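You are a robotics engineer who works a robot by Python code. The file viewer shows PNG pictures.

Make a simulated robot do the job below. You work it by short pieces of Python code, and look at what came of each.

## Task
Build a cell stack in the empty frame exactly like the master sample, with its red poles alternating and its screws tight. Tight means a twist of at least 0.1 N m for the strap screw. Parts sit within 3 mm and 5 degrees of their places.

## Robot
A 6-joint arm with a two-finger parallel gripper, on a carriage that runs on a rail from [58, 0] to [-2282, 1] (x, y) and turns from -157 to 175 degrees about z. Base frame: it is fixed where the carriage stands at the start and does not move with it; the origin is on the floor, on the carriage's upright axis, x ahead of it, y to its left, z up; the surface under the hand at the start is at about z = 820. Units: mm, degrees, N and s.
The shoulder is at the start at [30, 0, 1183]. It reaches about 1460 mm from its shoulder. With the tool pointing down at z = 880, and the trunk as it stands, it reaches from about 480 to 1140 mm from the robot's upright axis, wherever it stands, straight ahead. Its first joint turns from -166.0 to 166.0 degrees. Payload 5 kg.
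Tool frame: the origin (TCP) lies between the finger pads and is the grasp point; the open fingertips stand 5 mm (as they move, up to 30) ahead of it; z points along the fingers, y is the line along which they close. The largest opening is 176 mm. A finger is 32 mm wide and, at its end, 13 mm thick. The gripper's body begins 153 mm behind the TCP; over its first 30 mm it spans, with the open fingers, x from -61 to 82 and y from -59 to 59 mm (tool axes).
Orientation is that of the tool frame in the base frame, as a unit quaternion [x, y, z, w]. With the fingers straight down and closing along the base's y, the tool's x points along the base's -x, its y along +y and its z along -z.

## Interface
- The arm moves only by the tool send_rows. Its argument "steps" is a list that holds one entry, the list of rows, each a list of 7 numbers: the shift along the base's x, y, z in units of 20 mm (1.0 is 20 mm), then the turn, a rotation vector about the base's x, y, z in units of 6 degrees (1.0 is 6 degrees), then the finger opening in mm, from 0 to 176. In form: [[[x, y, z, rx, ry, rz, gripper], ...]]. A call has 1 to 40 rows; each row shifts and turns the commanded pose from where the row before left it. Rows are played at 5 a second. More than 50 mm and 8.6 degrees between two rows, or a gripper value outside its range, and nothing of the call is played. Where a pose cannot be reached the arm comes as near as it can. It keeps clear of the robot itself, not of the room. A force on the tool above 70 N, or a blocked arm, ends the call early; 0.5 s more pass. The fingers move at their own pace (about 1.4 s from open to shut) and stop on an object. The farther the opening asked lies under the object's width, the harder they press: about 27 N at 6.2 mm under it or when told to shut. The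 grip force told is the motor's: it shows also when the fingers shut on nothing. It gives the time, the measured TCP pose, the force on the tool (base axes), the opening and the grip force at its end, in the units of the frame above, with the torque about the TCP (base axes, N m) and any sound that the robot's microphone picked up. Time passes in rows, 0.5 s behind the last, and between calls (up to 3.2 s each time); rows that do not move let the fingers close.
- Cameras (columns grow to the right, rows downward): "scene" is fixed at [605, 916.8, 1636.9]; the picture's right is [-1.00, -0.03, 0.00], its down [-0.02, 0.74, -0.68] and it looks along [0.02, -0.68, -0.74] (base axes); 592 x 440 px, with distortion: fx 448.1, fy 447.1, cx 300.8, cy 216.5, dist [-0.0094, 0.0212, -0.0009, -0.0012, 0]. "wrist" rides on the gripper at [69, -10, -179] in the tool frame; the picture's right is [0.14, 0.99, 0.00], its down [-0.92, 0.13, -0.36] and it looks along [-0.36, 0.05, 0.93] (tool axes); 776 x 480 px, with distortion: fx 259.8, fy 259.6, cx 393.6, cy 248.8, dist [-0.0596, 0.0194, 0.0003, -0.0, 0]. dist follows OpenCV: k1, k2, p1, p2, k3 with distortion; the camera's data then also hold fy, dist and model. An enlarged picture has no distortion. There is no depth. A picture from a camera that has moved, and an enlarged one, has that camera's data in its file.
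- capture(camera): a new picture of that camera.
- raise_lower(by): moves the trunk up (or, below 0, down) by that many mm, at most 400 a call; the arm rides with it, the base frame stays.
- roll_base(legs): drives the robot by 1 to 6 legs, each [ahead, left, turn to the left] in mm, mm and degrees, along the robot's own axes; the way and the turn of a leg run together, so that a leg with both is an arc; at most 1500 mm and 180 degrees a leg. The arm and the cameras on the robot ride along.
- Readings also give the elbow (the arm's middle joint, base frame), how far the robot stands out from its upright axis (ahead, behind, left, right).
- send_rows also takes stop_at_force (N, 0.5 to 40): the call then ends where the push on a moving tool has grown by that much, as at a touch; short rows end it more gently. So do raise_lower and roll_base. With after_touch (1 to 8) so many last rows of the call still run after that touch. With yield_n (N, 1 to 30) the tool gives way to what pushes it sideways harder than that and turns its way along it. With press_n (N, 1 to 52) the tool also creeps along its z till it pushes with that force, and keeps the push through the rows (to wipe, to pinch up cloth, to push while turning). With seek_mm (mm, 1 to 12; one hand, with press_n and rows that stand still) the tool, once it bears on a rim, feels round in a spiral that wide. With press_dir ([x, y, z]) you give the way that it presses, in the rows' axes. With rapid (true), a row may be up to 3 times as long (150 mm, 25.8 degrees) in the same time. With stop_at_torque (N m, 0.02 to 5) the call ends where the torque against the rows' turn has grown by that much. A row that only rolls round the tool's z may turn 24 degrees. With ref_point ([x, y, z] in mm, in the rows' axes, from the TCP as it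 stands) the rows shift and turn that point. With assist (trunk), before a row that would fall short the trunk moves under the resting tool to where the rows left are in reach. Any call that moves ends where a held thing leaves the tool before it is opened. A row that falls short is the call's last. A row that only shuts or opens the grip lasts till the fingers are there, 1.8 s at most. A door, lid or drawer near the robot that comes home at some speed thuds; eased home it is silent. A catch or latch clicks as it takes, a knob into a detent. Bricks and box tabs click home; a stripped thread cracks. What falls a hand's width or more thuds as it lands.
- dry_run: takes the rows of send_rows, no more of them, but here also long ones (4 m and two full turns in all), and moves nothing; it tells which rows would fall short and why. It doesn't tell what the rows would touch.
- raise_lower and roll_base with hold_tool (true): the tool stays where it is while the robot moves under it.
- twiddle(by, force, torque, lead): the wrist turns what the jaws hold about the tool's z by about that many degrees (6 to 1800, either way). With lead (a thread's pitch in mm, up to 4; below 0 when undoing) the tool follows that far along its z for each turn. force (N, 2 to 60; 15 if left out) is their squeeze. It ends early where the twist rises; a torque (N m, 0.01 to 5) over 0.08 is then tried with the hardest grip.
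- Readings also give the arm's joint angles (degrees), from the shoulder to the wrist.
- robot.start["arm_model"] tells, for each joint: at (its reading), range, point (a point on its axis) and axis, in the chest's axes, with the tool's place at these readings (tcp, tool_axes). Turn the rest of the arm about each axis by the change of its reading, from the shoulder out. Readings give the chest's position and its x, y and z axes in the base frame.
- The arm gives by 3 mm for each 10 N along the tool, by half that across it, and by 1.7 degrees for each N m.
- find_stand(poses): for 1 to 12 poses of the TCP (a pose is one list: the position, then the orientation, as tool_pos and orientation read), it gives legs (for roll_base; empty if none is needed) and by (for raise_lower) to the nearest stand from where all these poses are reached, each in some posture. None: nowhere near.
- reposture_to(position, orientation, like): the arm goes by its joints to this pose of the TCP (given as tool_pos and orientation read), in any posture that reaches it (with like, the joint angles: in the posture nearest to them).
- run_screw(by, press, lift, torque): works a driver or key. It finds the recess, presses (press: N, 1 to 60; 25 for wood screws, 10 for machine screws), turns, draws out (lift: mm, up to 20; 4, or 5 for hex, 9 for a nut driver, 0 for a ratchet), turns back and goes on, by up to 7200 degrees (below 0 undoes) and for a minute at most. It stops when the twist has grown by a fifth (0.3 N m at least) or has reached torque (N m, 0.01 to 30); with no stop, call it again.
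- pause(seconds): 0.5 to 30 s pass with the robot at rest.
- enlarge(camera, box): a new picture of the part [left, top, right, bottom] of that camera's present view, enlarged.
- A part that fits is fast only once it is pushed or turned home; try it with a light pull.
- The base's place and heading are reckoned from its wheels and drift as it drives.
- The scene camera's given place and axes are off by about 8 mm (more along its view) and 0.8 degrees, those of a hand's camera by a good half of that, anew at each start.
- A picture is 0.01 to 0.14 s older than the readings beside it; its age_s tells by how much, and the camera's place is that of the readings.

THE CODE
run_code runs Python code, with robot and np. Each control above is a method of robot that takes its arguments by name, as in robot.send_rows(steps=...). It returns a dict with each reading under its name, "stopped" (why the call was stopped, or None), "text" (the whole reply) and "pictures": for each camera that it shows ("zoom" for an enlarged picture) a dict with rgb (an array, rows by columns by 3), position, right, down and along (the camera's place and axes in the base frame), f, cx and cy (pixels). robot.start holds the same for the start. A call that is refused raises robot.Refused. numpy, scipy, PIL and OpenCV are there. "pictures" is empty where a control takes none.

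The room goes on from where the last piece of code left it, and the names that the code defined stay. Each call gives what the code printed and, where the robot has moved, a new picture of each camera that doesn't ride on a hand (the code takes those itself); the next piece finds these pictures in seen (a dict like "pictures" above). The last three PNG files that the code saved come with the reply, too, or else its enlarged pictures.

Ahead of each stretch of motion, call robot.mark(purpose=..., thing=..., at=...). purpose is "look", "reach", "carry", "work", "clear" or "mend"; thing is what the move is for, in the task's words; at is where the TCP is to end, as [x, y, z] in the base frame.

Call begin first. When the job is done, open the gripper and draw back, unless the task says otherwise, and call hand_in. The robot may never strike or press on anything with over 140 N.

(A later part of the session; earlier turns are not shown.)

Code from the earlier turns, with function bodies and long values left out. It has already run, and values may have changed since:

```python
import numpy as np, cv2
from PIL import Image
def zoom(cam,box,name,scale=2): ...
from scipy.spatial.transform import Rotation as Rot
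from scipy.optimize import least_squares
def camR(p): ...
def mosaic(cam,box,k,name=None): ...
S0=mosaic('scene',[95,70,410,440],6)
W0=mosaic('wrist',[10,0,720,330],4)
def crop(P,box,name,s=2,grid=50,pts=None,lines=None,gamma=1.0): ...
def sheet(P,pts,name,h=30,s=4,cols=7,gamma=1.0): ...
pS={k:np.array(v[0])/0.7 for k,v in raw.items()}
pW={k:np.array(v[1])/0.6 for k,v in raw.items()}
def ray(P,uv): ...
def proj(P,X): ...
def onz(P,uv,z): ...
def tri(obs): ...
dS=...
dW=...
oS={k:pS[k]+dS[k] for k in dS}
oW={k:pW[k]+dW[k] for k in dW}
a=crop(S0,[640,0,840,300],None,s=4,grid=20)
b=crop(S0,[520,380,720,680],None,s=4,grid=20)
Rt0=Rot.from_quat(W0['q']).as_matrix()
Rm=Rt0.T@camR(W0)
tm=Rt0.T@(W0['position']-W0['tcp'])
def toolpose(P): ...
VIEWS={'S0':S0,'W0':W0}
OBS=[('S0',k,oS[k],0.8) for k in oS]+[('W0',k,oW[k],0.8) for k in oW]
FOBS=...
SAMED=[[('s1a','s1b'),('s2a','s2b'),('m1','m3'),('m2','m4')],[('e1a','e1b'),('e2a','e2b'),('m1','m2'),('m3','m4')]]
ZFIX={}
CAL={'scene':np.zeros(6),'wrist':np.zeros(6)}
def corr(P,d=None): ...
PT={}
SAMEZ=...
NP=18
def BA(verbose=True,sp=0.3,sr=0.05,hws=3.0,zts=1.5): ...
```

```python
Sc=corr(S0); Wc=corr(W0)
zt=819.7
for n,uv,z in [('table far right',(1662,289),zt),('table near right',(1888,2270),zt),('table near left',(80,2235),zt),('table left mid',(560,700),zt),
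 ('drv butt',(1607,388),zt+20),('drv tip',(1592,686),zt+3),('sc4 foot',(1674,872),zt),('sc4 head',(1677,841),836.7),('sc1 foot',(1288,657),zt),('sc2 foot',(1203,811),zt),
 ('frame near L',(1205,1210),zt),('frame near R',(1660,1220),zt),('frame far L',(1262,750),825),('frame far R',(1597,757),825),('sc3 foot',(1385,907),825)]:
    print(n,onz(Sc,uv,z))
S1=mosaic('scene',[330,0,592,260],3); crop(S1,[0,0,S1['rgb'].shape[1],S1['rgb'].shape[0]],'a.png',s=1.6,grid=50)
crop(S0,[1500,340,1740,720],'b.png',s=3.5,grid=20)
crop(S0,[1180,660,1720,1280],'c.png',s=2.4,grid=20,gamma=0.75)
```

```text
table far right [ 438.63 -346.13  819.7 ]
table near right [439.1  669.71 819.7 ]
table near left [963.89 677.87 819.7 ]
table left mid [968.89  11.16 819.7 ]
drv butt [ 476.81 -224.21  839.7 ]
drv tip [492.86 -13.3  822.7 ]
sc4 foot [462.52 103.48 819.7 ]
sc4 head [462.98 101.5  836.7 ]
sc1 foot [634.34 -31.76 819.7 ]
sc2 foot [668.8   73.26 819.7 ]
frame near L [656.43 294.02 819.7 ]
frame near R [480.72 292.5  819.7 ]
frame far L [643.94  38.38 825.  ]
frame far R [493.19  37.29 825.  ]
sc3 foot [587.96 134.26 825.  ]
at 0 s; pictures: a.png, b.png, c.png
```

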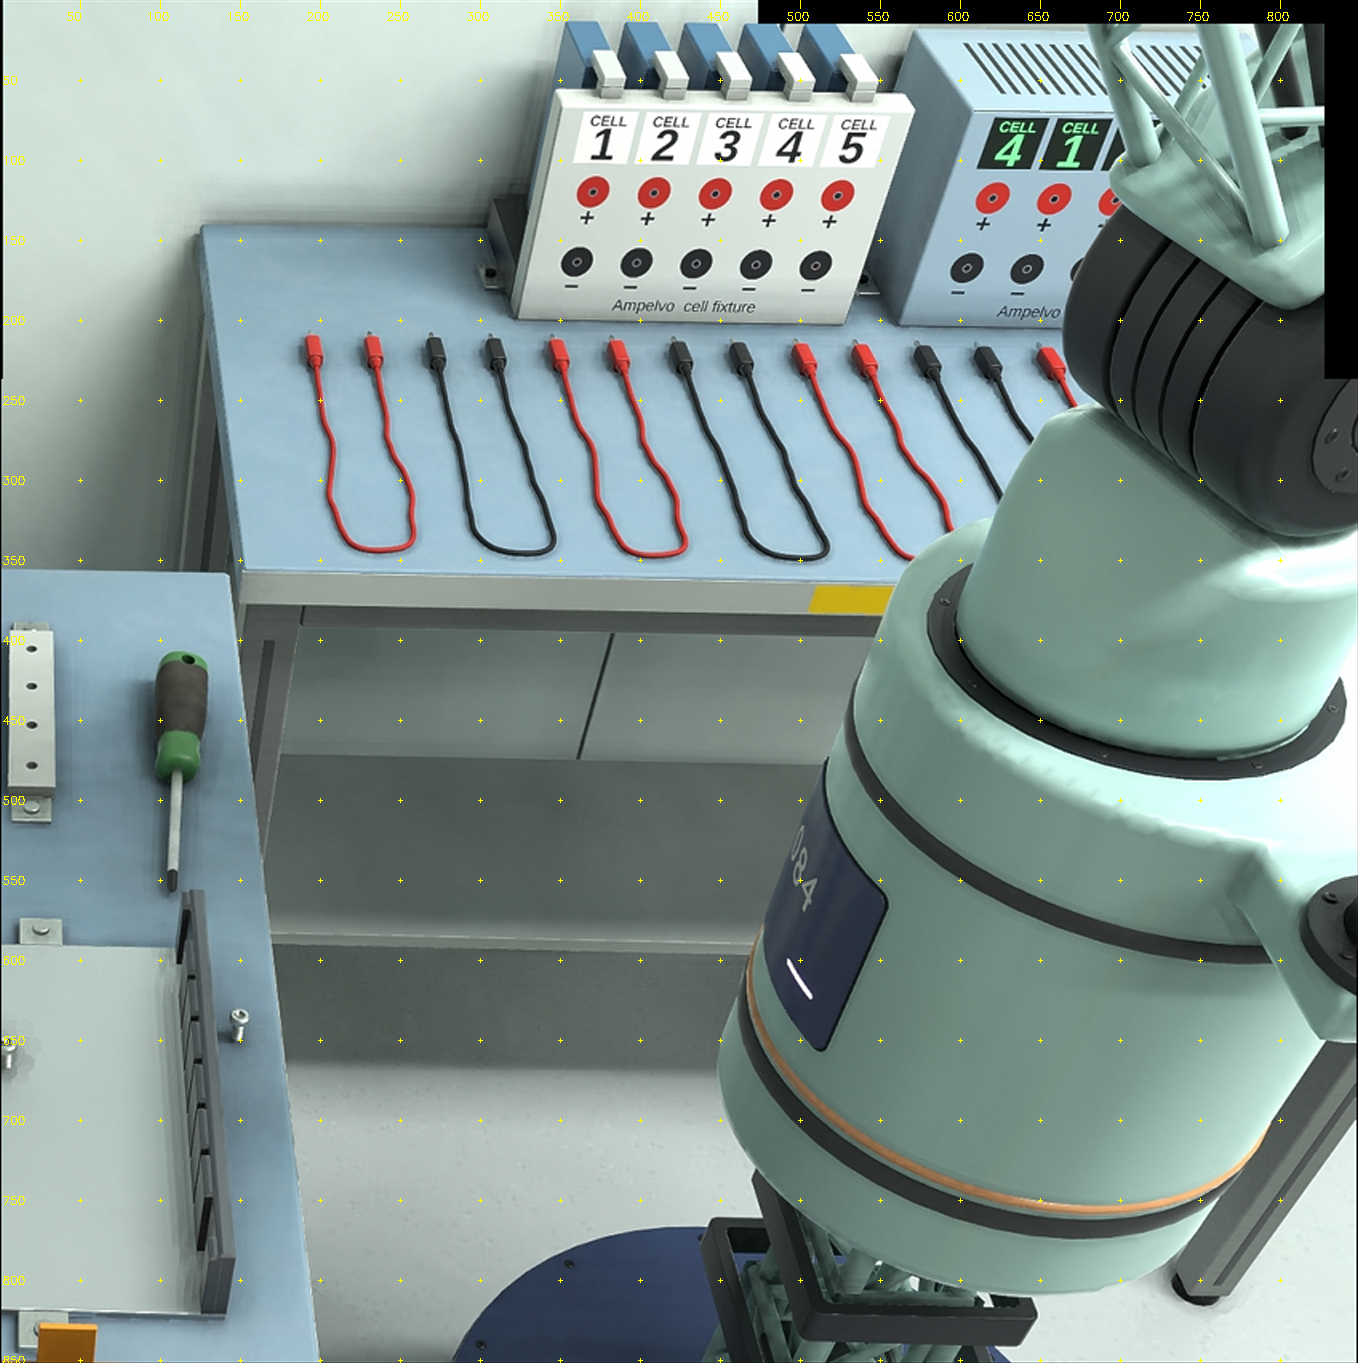

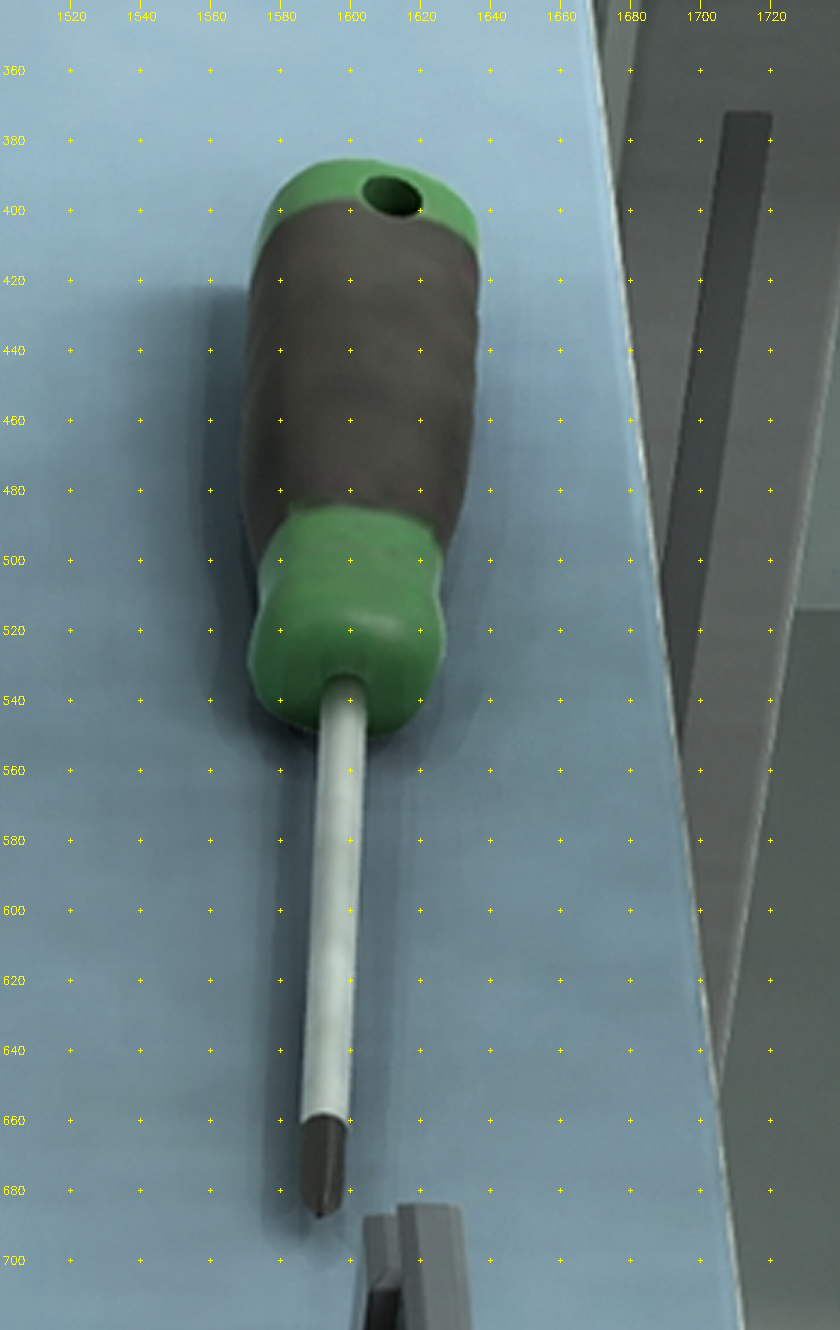

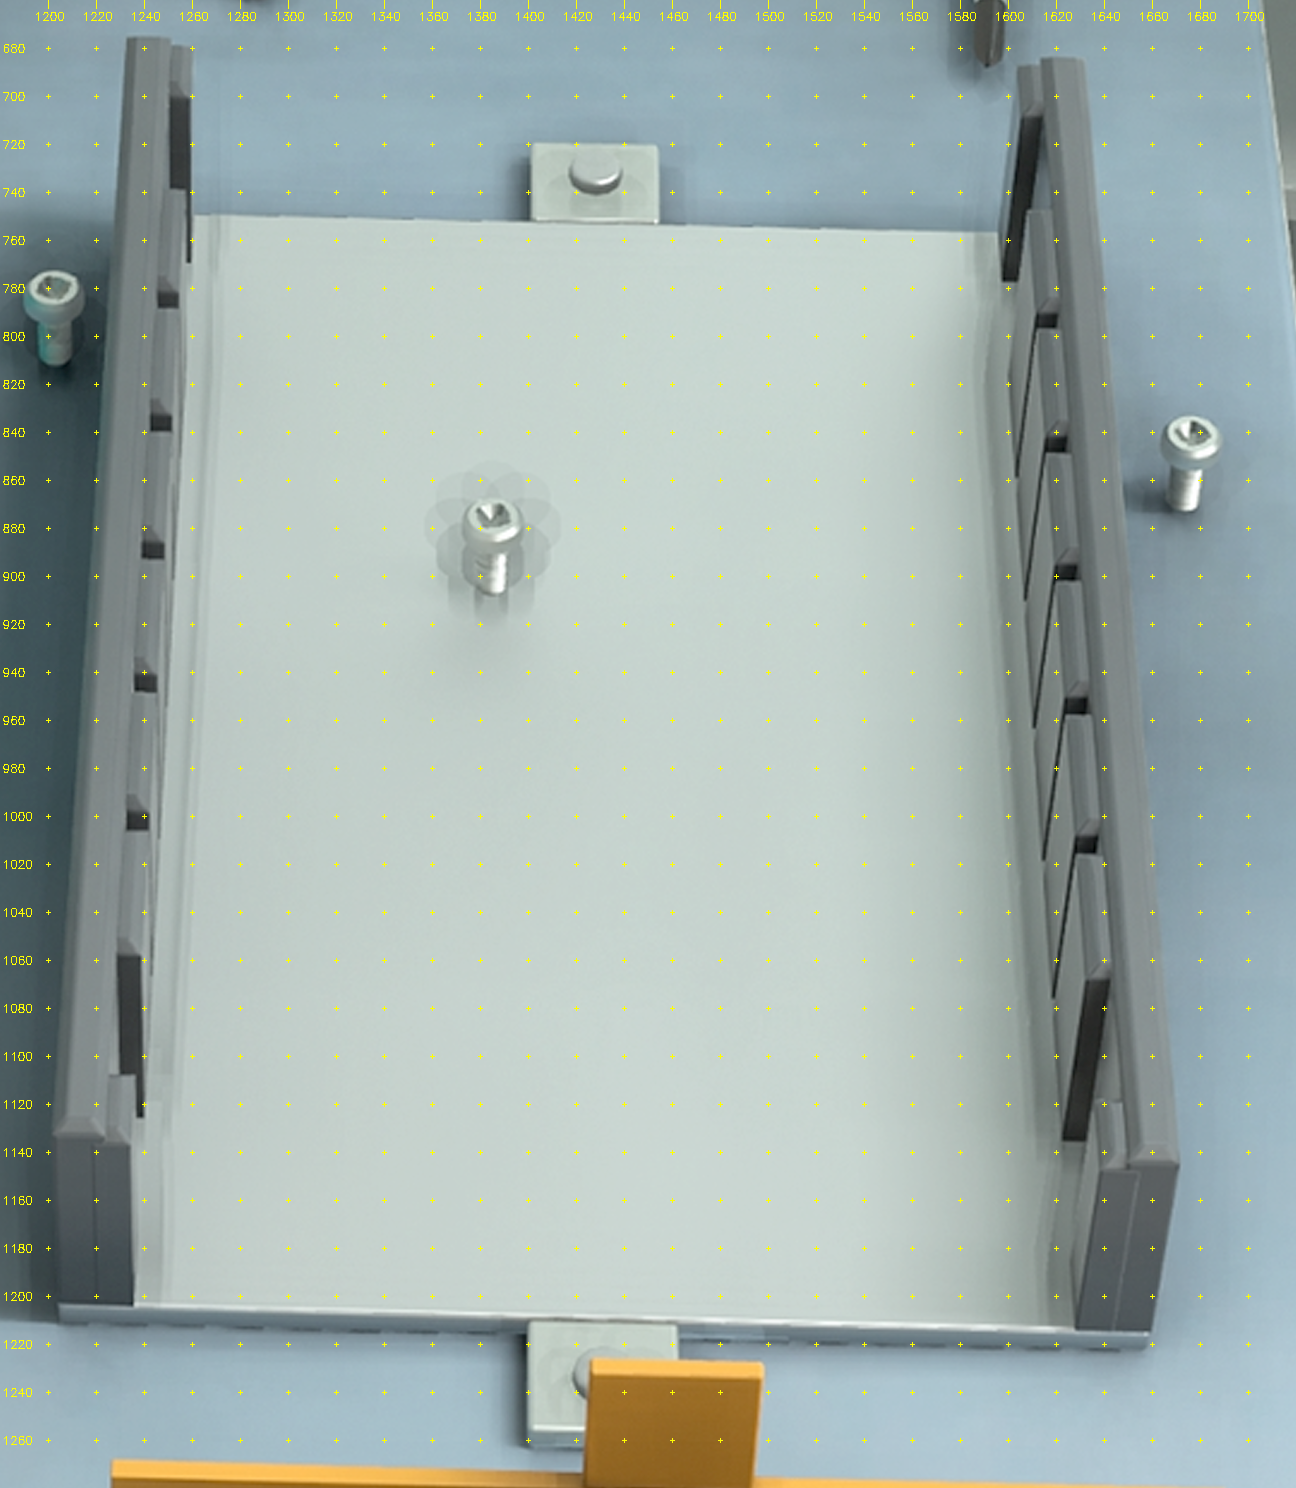

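```python
RD=Rot.from_quat([0,1,0,0])
def ori(yaw=0,rx=0,ry=0): return Rot.from_rotvec(np.radians([rx,ry,0]))*Rot.from_euler('z',yaw,degrees=True)*RD
ST={'p':np.array(robot.start['tool_pos'],float),'R':Rot.from_quat(robot.start['orientation']),'g':176.,'last':robot.start}
def dry(poses,g=30):
    rows=[];p=ST['p'];R=ST['R']
    for q,Q in poses:
        q=np.array(q,float); rows.append(list((q-p)/20)+list((Q*R.inv()).as_rotvec(degrees=True)/6)+[g]); p,R=q,Q
    return robot.dry_run(steps=[[[float(v) for v in r] for r in rows]])['text']
print(dry([((588,131,1000),ori(0)),((588,131,865),ori(0)),((457,101,950),ori(0)),((457,101,860),ori(0))]))
print(dry([((568,60,1060),ori(90)),((568,60,900),ori(90)),((568,60,1060),ori(0)),((568,60,1060),ori(-90)),((542,60,1130),ori(0))]))
def horiz(yaw,pitch):  # tool z along +y turned by yaw (left positive), pitched down; camera up
    z=np.array([-np.sin(np.radians(yaw))*np.cos(np.radians(pitch)),np.cos(np.radians(yaw))*np.cos(np.radians(pitch)),-np.sin(np.radians(pitch))])
    y=np.array([np.cos(np.radians(yaw)),np.sin(np.radians(yaw)),0]); x=np.cross(y,z); return Rot.from_matrix(np.array([x,y,z]).T)
print(horiz(0,0).as_matrix(), ori(-90).as_matrix())
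print(dry([((568,0,1060),ori(-90)),((480,-230,950),horiz(0,45)),((480,-230,900),horiz(0,5)),((480,-215,838),horiz(0,3))]))
print(robot.find_stand(poses=[[457,101,860,0,1,0,0],[480,-215,838]+list(map(float,horiz(0,3).as_quat())),[786,628,1050]+list(map(float,ori(90).as_quat()))])['text'])
```

```text
every row is in reach
every row is in reach
[[0. 1. 0.]
 [0. 0. 1.]
 [1. 0. 0.]] [[-0.  1.  0.]
 [ 1.  0.  0.]
 [ 0.  0. -1.]]
every row is in reach
legs: []
by: 0.0
at 0 s; pictures: scene
```

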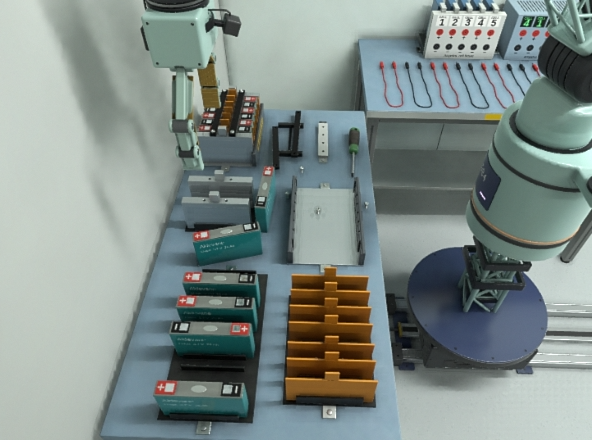

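```python
from scipy.spatial.transform import Slerp
LOG=[]
def show(r):
    R=Rot.from_quat(r['orientation']); e=(R*ST['R'].inv()).as_rotvec(degrees=True)
    print('t',r['clock'],'pos',r['tool_pos'],'err',np.array(r['tool_pos'])-ST['p'],'rot',e,'F',r['force'],'T',r['torque'],'w',r['width'],'gf',r['gripper_force'],'stop',r['stopped'],{k:v for k,v in r.items() if 'sound' in k or 'heard' in k})
def plan(wps,v=42,w=7.5,blend=35,acc=14,vend=None,start=None):
    """wps: list of (pos, Rot or None, grip or None). returns list of poses, one per row"""
    p0,R0,g0=start or (ST['p'],ST['R'],ST['g'])
    P=[np.array(p0,float)];Rs=[R0];G=[g0]
    for q in wps:
        P.append(np.array(q[0],float)); Rs.append(q[1] if len(q)>1 and q[1] is not None else Rs[-1]); G.append(q[2] if len(q)>2 and q[2] is not None else G[-1])
    n=len(P)-1
    L=[max(np.linalg.norm(P[i+1]-P[i]),(Rs[i+1]*Rs[i].inv()).magnitude()*180/np.pi*v/w,1e-3) for i in range(n)]
    S=np.r_[0,np.cumsum(L)]
    def lin(s):
        i=min(max(np.searchsorted(S,s,side='right')-1,0),n-1); u=(s-S[i])/L[i]
        return P[i]+(P[i+1]-P[i])*u, Rot.from_rotvec((Rs[i+1]*Rs[i].inv()).as_rotvec()*u)*Rs[i], G[i+1]
    def at(s):
        for i in range(1,n):
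            b=min(blend,L[i-1]*.5,L[i]*.5)
            if b>0 and abs(s-S[i])<b:
                u=(s-S[i]+b)/(2*b); a=lin(S[i]-b); c=lin(S[i]+b)
                p=(1-u)**2*a[0]+2*u*(1-u)*P[i]+u*u*c[0]
                rv=(1-u)**2*(a[1]*Rs[i].inv()).as_rotvec()+u*u*(c[1]*Rs[i].inv()).as_rotvec()
                return p,Rot.from_rotvec(rv)*Rs[i],lin(s)[2]
        return lin(s)
    T=S[-1]; N=1
    while True:
        sp=np.array([min(v,acc*(k+.6),(vend or acc)*(N-k-.4)) for k in range(N)])
        if sp.sum()>=T: break
        N+=1
    ss=np.cumsum(sp)*T/sp.sum()
    out=[at(min(s,T)) for s in ss]; out[-1]=(P[-1],Rs[-1],G[-1]); return out
def play(poses,quiet=False,**kw):
    r=None
    for i in range(0,len(poses),40):
        rows=[];p,R=ST['p'],ST['R']
        for q,Q,g in poses[i:i+40]:
            rows.append([float(a) for a in list((q-p)/20)+list((Q*R.inv()).as_rotvec(degrees=True)/6)+[g]]); p,R=q,Q
        r=robot.send_rows(steps=[rows],**kw); LOG.append(r['text']); ST['last']=r
        if r['stopped']:
            ST.update(p=np.array(r['tool_pos'],float),R=Rot.from_quat(r['orientation']),g=g); print('STOPPED:',r['stopped']); break
        ST.update(p=np.array(p,float),R=R,g=g)
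    if not quiet: show(r)
    return r
def go(*wps,hold=0,**kw):
    pk={k:kw.pop(k) for k in ('v','w','blend','acc','vend') if k in kw}
    ps=plan(list(wps),**pk); ps+= [ps[-1]]*hold
    return play(ps,**kw)
def grip(g,n=1): return play([(ST['p'],ST['R'],g)]*n)
def mark(purpose,thing,at): robot.mark(purpose=purpose,thing=thing,at=[float(a) for a in at])
def snap(name,box=[0,0,776,480],k=2,cam='wrist'):
    P=mosaic(cam,box,k); P['w']=ST['last']['width']; P['tcp']=np.array(ST['last']['tool_pos']); VIEWS[name]=P; return P
def full(name='a.png',s=2):
    p=robot.capture(camera='wrist')['pictures']['wrist']; Image.fromarray(p['rgb']).resize((776*s,480*s),Image.LANCZOS).save(name); return p
mark('reach','strap screw standing in the frame',(588,131,865))
r=go(((588,131,1020),ori(-90),24)); print(r['text'])
p=full()
```

```text
t 3.4 pos [588.5, 130.2, 1017.5] err [ 0.5 -0.8 -2.5] rot [ 0.  0. -0.] F [0.1, 0.1, 0.1] T [-0.02, -0.01, -0.02] w 24.0 gf 0.0 stop None {}
clock: 3.4
tool_pos: [588.5, 130.2, 1017.5]
orientation: [0.707, 0.707, 0.0, 0.0]
force: [0.1, 0.1, 0.1]
torque: [-0.02, -0.01, -0.02]
width: 24.0
gripper_force: 0.0
joint angles: [-13.1, 25.5, 0.0, 127.6, -0.1, 26.9, 103.2]
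elbow: [343.0, 69.9, 1750.3]
joints allow a turn about the tool's z of: [70.0, -270.0]
trunk travel left (down, up): [-150.0, 200.0]
robot x, y, heading: [2.1, -0.9, -0.1]
stands out: [653.0, 2512.0, 341.0, 247.0]
chest position: [-0.6, 0.8, 1183.5]
chest axes: [[1.0, 0.0001, 0.0], [-0.0001, 1.0, 0.0], [0.0, 0.0, 1.0]]
at 3 s; pictures: scene, a.png
```

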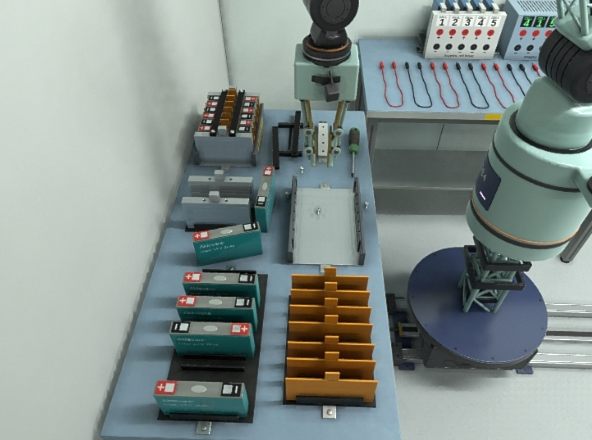

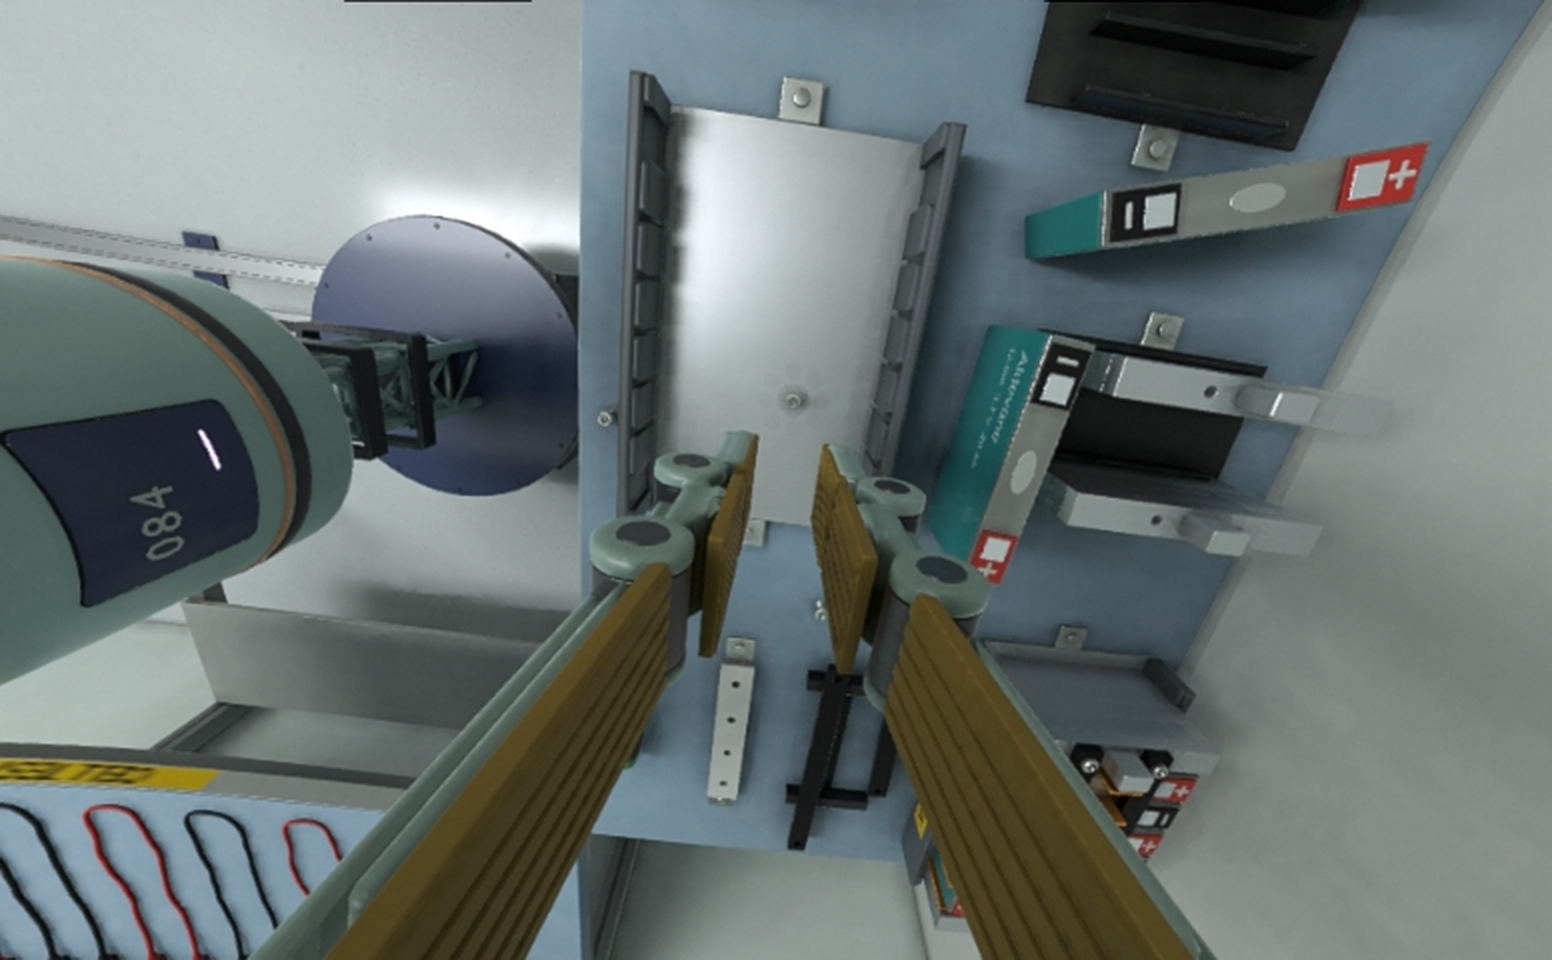

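```python
W1=snap('W1',[230,0,730,480],4); print(toolpose(W1)[1],W1['rgb'].shape)
r=robot.capture(camera='scene'); print(r['text'])
W1c=corr(W1)
names=['fb0','tb0','mb','kb','e1b','e2b','cA','cB','s1a','s1b','s2a','m3','m4','sc1','sc3']
g1={k:proj(W1c,PT[k]) for k in names}
for k,X in dict(sc4=(463,101.5,836.7),fb1=(568.4,308.4,824.7),eb=(832,222,824.7)).items(): g1[k]=proj(W1c,X)
for i,uv in enumerate([(992,370),(992,335),(992,301),(992,268)]):
    X=onz(Sc,np.array(uv)/0.7,834); print(X); g1['kh%d'%(4-i)]=proj(W1c,X)
sheet(W1,g1,'a.png',h=45,s=3,cols=7,gamma=0.7)
crop(W1,[0,0,W1['rgb'].shape[1],W1['rgb'].shape[0]],'b.png',s=0.7,grid=100)
```

```text
[ 588.61  129.75 1019.27] (2024, 2220, 3)
taken
[ 574.1  -112.45  834.  ]
[ 574.01 -152.14  834.  ]
[ 573.92 -192.31  834.  ]
[ 573.83 -232.92  834.  ]
at 3 s; pictures: a.png, b.png
```

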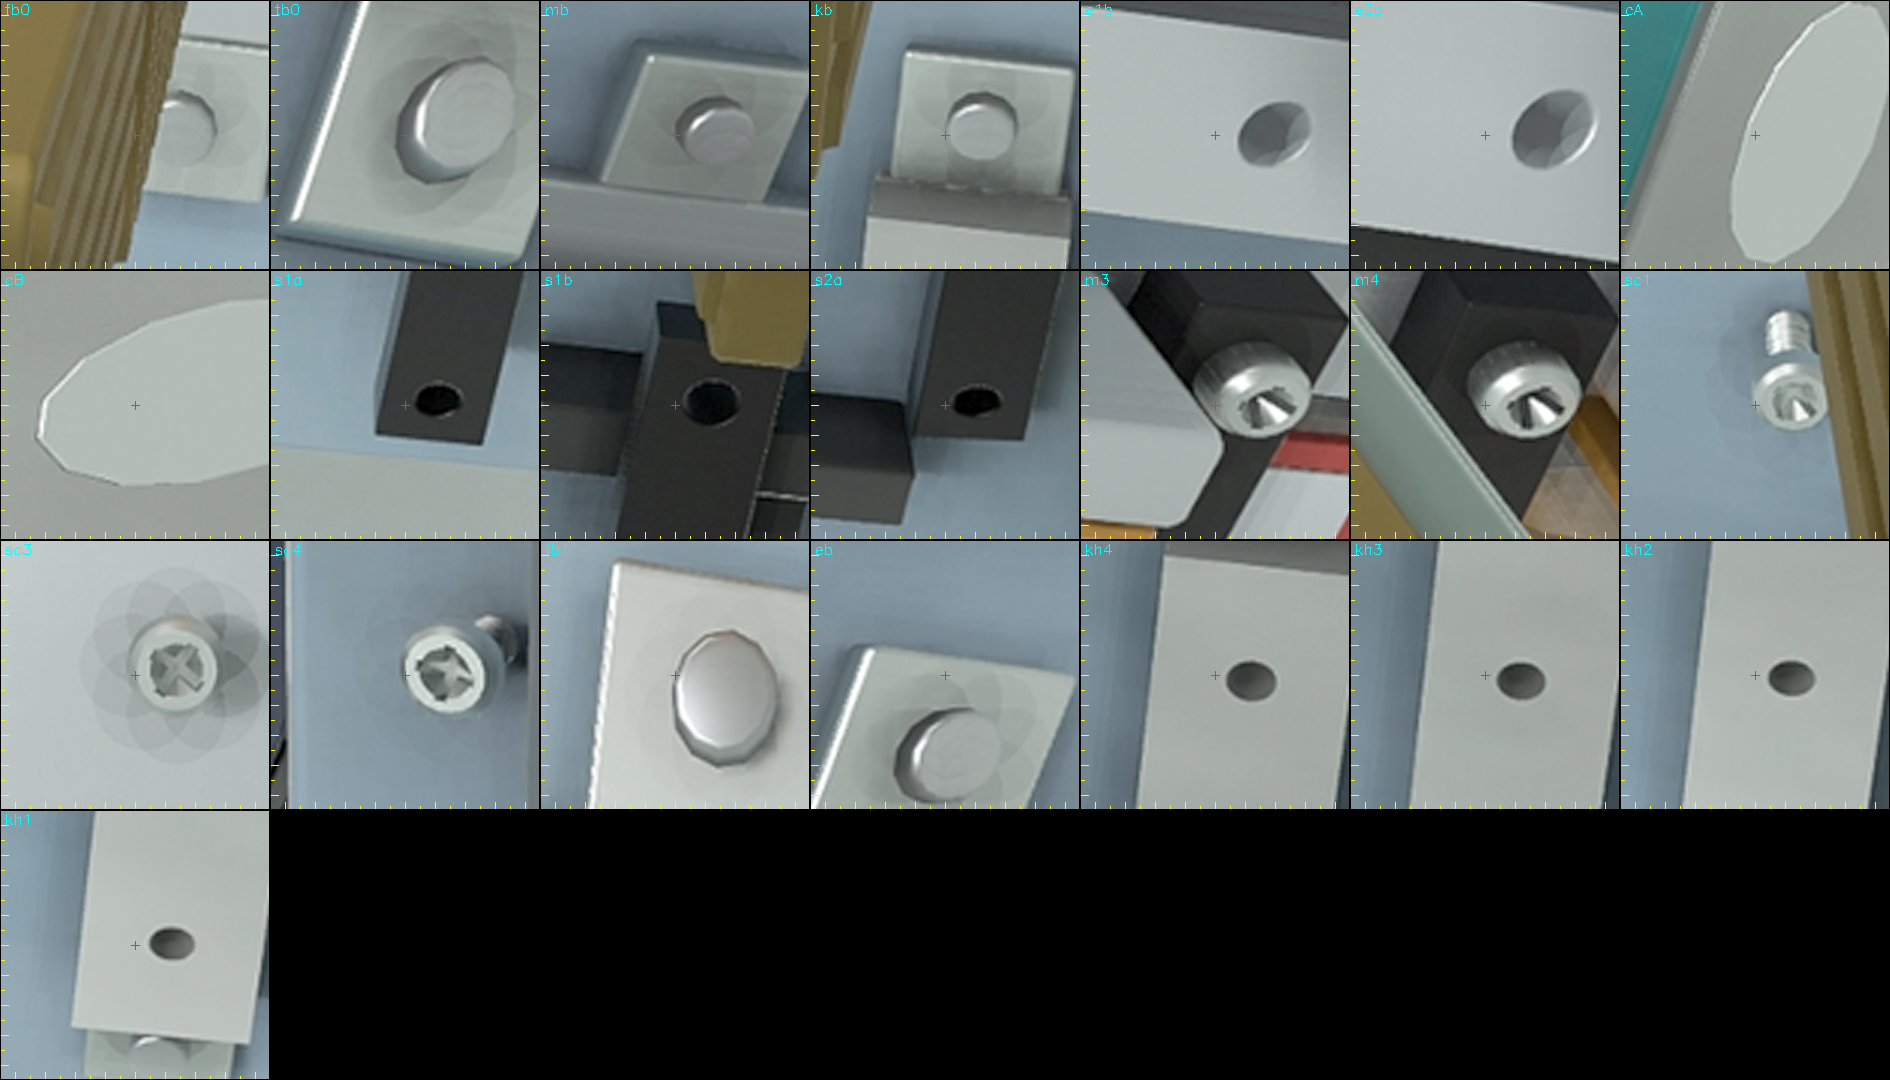

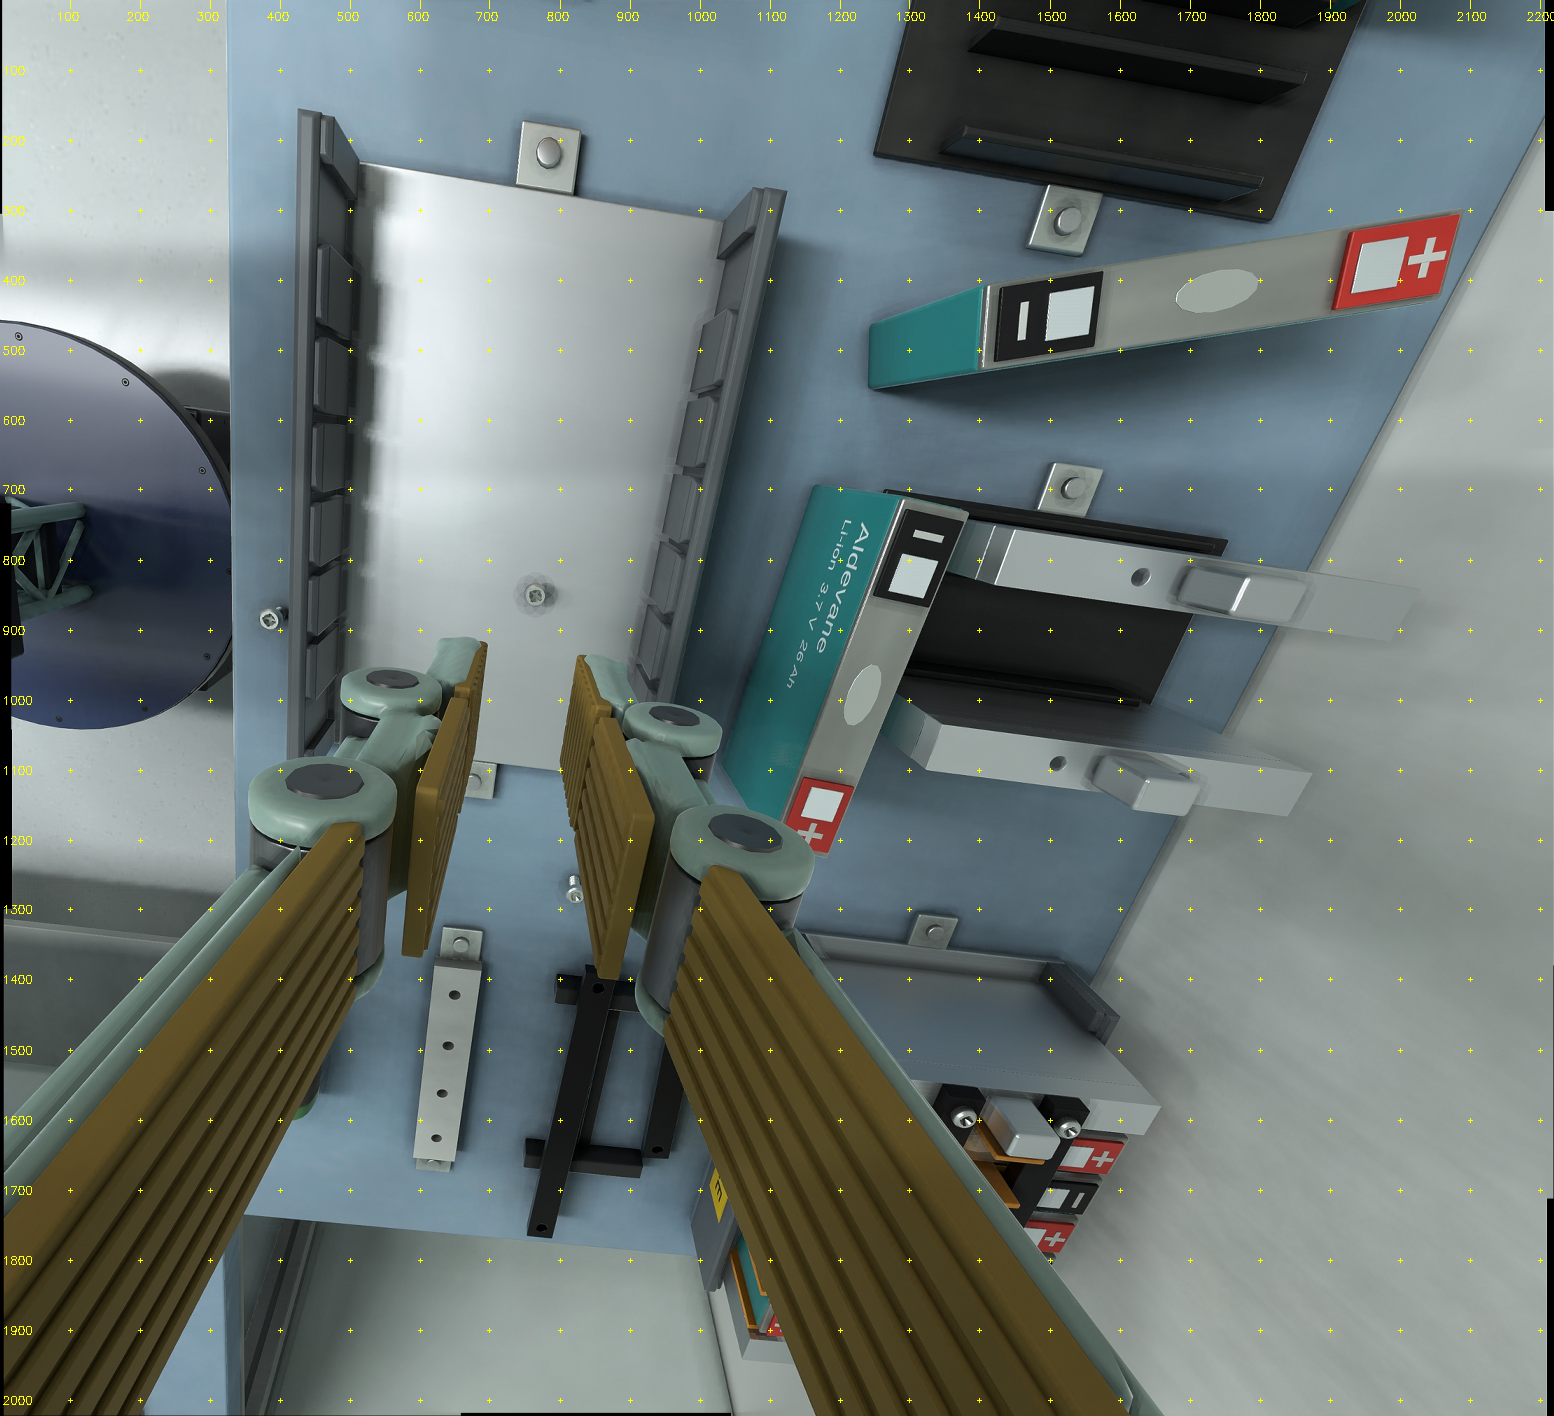

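```python
def addsheet(view,guess,picks,h=45,s=3,cols=7,sig=0.8):
    keys=list(guess)
    for k,q in picks.items():
        i=keys.index(k); cx=(i%cols)*2*h*s+h*s; cy=(i//cols)*2*h*s+h*s
        uv=np.array(guess[k])+(np.array(q[:2])-[cx,cy])/s
        OBS[:]=[o for o in OBS if not(o[0]==view and o[1]==k)]
        OBS.append((view,k,uv,q[2] if len(q)>2 else sig))
addsheet('W1',g1,dict(tb0=(468,115),mb=(720,133),kb=(982,129),e1b=(1275,134),e2b=(1554,129),cA=(1812,131,1.5),s1a=(438,400),s1b=(712,402),s2a=(976,401),m3=(1265,405),m4=(1534,406),sc1=(1792,402),sc3=(176,671),sc4=(445,673),fb1=(727,692),eb=(955,752),kh4=(1251,681),kh3=(1521,681),kh2=(1792,678),kh1=(172,943)))
OBS+=[('S0','sc4',np.array([1676.5,840.5]),0.8),('S0','kh4',np.array([992,370])/0.7+[-.3,0],0.8),('S0','kh3',np.array([992,335])/0.7,1.2),('S0','kh2',np.array([992,301])/0.7,1.2),('S0','kh1',np.array([992,268])/0.7,1.2),
 ('W0','fb1',np.array([1125.5,111.5])/0.6,1.2),('W0','eb',np.array([939,496])/0.6,1.2),('W1','cB',np.array([1217,291])/0.7,1.2)]
SAMEZ[0]+=['fb1','eb']; SAMEZ[-1]+=['sc4']; SAMEZ.append(['kh1','kh2','kh3','kh4'])
x=BA()
crop(W1,[540,860,1000,1200],'a.png',s=4,grid=20)
```

```text
rms 0.45481771408629085 scene [-5.7  -5.35 -5.36  0.83 -0.22 -0.46] [1.31 1.59 2.33 0.06 0.07 0.06] 
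wrist [ 0.49 -3.34 16.65 -0.24 -0.02  0.03] [0.29 0.6  1.62 0.06 0.07 0.05] pad [15.88 88.16  4.16 40.26 89.88 -0.04]
W0 [ 0.16 -0.15 -0.1  -0.02 -0.01  0.06]
W1 [-0.18  0.15  0.08 -0.    0.01 -0.03]
cA [722.69 124.16 910.64] [0.39 0.51 1.94]
cB [793.98 272.94 910.63] [0.49 0.38 1.93]
cC [786.97 400.47 914.82] [0.54 0.51 2.05]
cD [786.9  456.25 914.81] [0.57 0.6  2.05]
cE [786.81 511.8  914.83] [0.6  0.71 2.05]
cF [786.53 623.22 914.81] [0.69 0.97 2.07]
e1a [858.36 108.45 915.13] [0.61 0.6  1.92]
e1b [806.65 108.2  915.13] [0.5  0.53 1.92]
e2a [858.24 183.19 915.13] [0.6  0.49 1.92]
e2b [806.55 182.89 915.13] [0.49 0.42 1.92]
eb [831.47 213.11 829.32] [0.65 0.48 2.1 ]
fb0 [573.64  25.62 829.3 ] [0.51 0.79 2.1 ]
fb1 [573.42 304.43 829.31] [0.44 0.43 2.1 ]
kb [579.22 -80.57 829.28] [0.55 1.08 2.1 ]
kh1 [ 579.29 -232.69  833.59] [0.73 3.19 3.03]
kh2 [ 579.3  -192.9   833.59] [0.69 2.92 3.03]
kh3 [ 579.16 -153.19  833.59] [0.65 2.65 3.03]
kh4 [ 579.12 -113.48  833.59] [0.6  2.44 3.02]
m1 [ 878.56 -275.78  928.41] [0.86 1.69 1.98]
m2 [ 826.87 -275.92  928.45] [0.77 1.67 1.98]
m3 [878.36 -69.73 928.42] [0.73 1.01 1.97]
m4 [826.66 -69.84 928.42] [0.63 0.99 1.97]
mb [852.5  -33.25 829.34] [0.72 1.01 2.1 ]
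s1a [ 658.15 -293.26  844.35] [0.68 1.85 2.17]
s1b [660.87 -87.27 844.39] [0.49 1.18 2.18]
s2a [ 726.49 -224.74  831.88] [0.64 1.65 2.21]
s2b [708.13 -20.77 854.71] [0.48 1.06 2.24]
sc1 [638.35 -30.16 840.64] [0.45 0.96 2.14]
sc2 [672.28  72.72 840.64] [0.42 0.72 2.14]
sc3 [592.65 132.32 845.52] [0.4  0.53 2.15]
sc4 [469.26 102.72 840.63] [0.68 0.64 2.15]
tb0 [787.13 311.32 829.32] [0.53 0.43 2.09]
finger res [ 0.58 -0.44 -0.11 -1.12  0.27  0.89 -0.27 -0.75  0.58 -0.39 -0.56  0.09  0.6   0.76 -0.24  0.75 -0.75 -0.84 -0.08 -0.5  -0.68  1.3   1.67  1.11]
at 3 s; pictures: a.png
```

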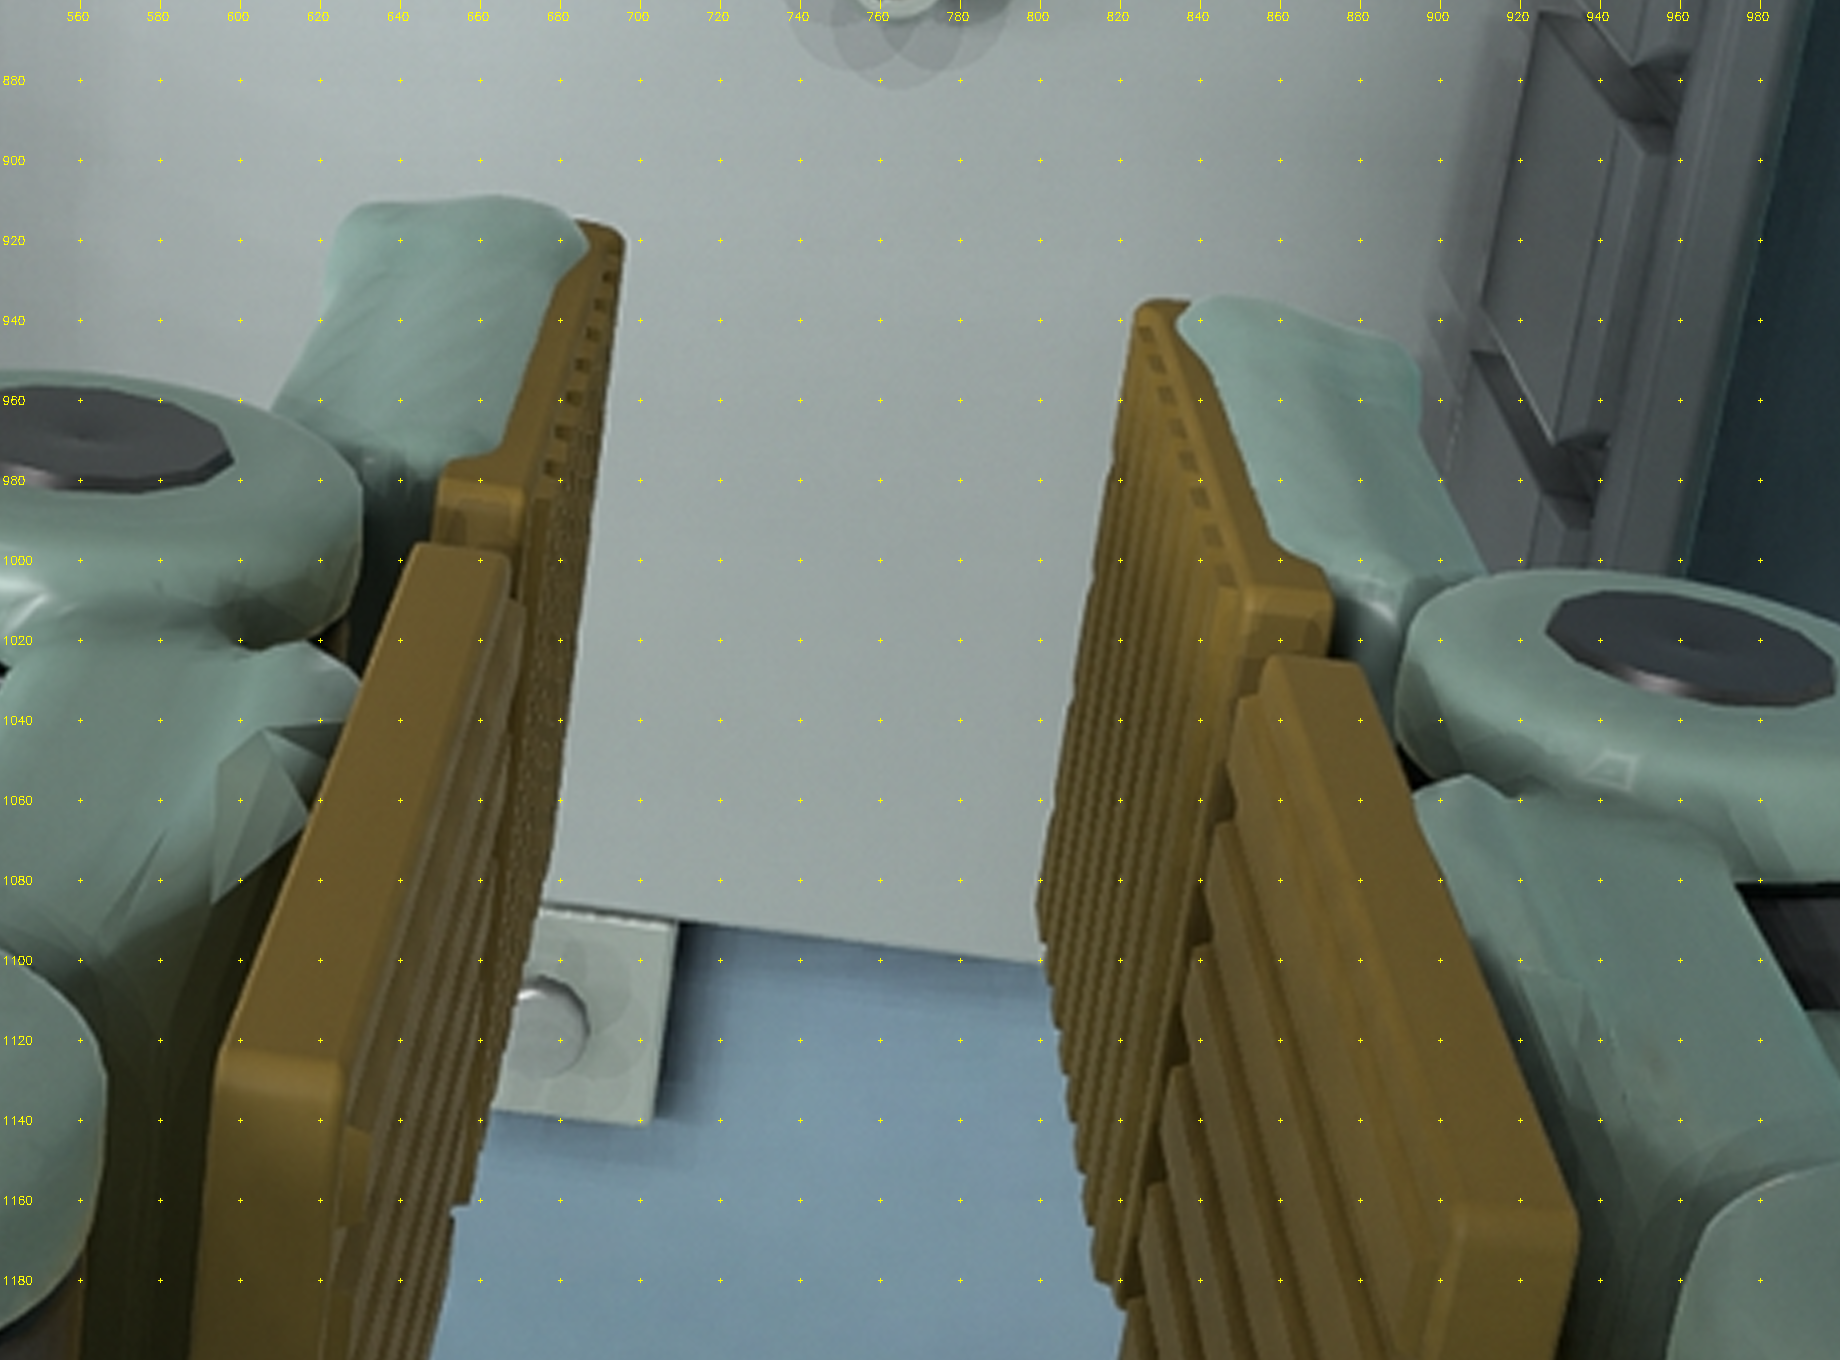

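```python
def toolcam(P):
    R,t=toolpose(P); Q=corr(P); 
    Q['position']=R.T@(Q['position']-t)
    for k in('right','down','along'): Q[k]=R.T@Q[k]
    return Q
def onplane(P,uv,ax,val):
    o,d=ray(P,uv); return o+d*(val-o[ax])/d[ax]
T1=toolcam(W1); print(T1['position'])
for n,uv,xv in [('L tip',(697,917.5),15.9),('R tip',(824,935),15.9),('R tip -x',(799,1088),-15.9),('L top',(670.5,981),15.9),('R top',(851,1008),15.9),('L outer',(622,922),15.9),('R outer',(895,952),15.9),('L knuckle',(487,985),17),('R knuckle',(1030,1045),17),('L knuckle2',(355,1140),18),('R knuckle2',(1163,1235),18)]:
    print(n,onplane(T1,uv,0,xv))
crop(W1,[400,130,560,1100],None); 
a=crop(W1,[400,130,560,620],None,s=3,grid=20,gamma=0.6); b=crop(W1,[400,620,560,1110],None,s=3,grid=20,gamma=0.6)
Image.fromarray(np.hstack([a,b])).save('a.png')
a=crop(W1,[930,240,1150,660],None,s=3.4,grid=20,gamma=0.6); b=crop(W1,[860,620,1080,1040],None,s=3.4,grid=20,gamma=0.6)
Image.fromarray(np.hstack([a,b])).save('b.png')
```

```text
[  66.51   -8.5  -161.74]
L tip [ 15.9  -12.14  28.78]
R tip [15.9  12.03 28.48]
R tip -x [-15.9   12.17  28.27]
L top [ 15.9  -14.23 -10.52]
R top [ 15.9  13.6 -12.1]
L outer [ 15.9  -25.12  18.79]
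R outer [15.9  24.99 23.2 ]
L knuckle [ 17.   -38.58 -25.85]
R knuckle [ 17.    38.95 -21.43]
L knuckle2 [ 18.   -39.21 -75.02]
R knuckle2 [ 18.    38.54 -74.37]
at 3 s; pictures: a.png, b.png
```

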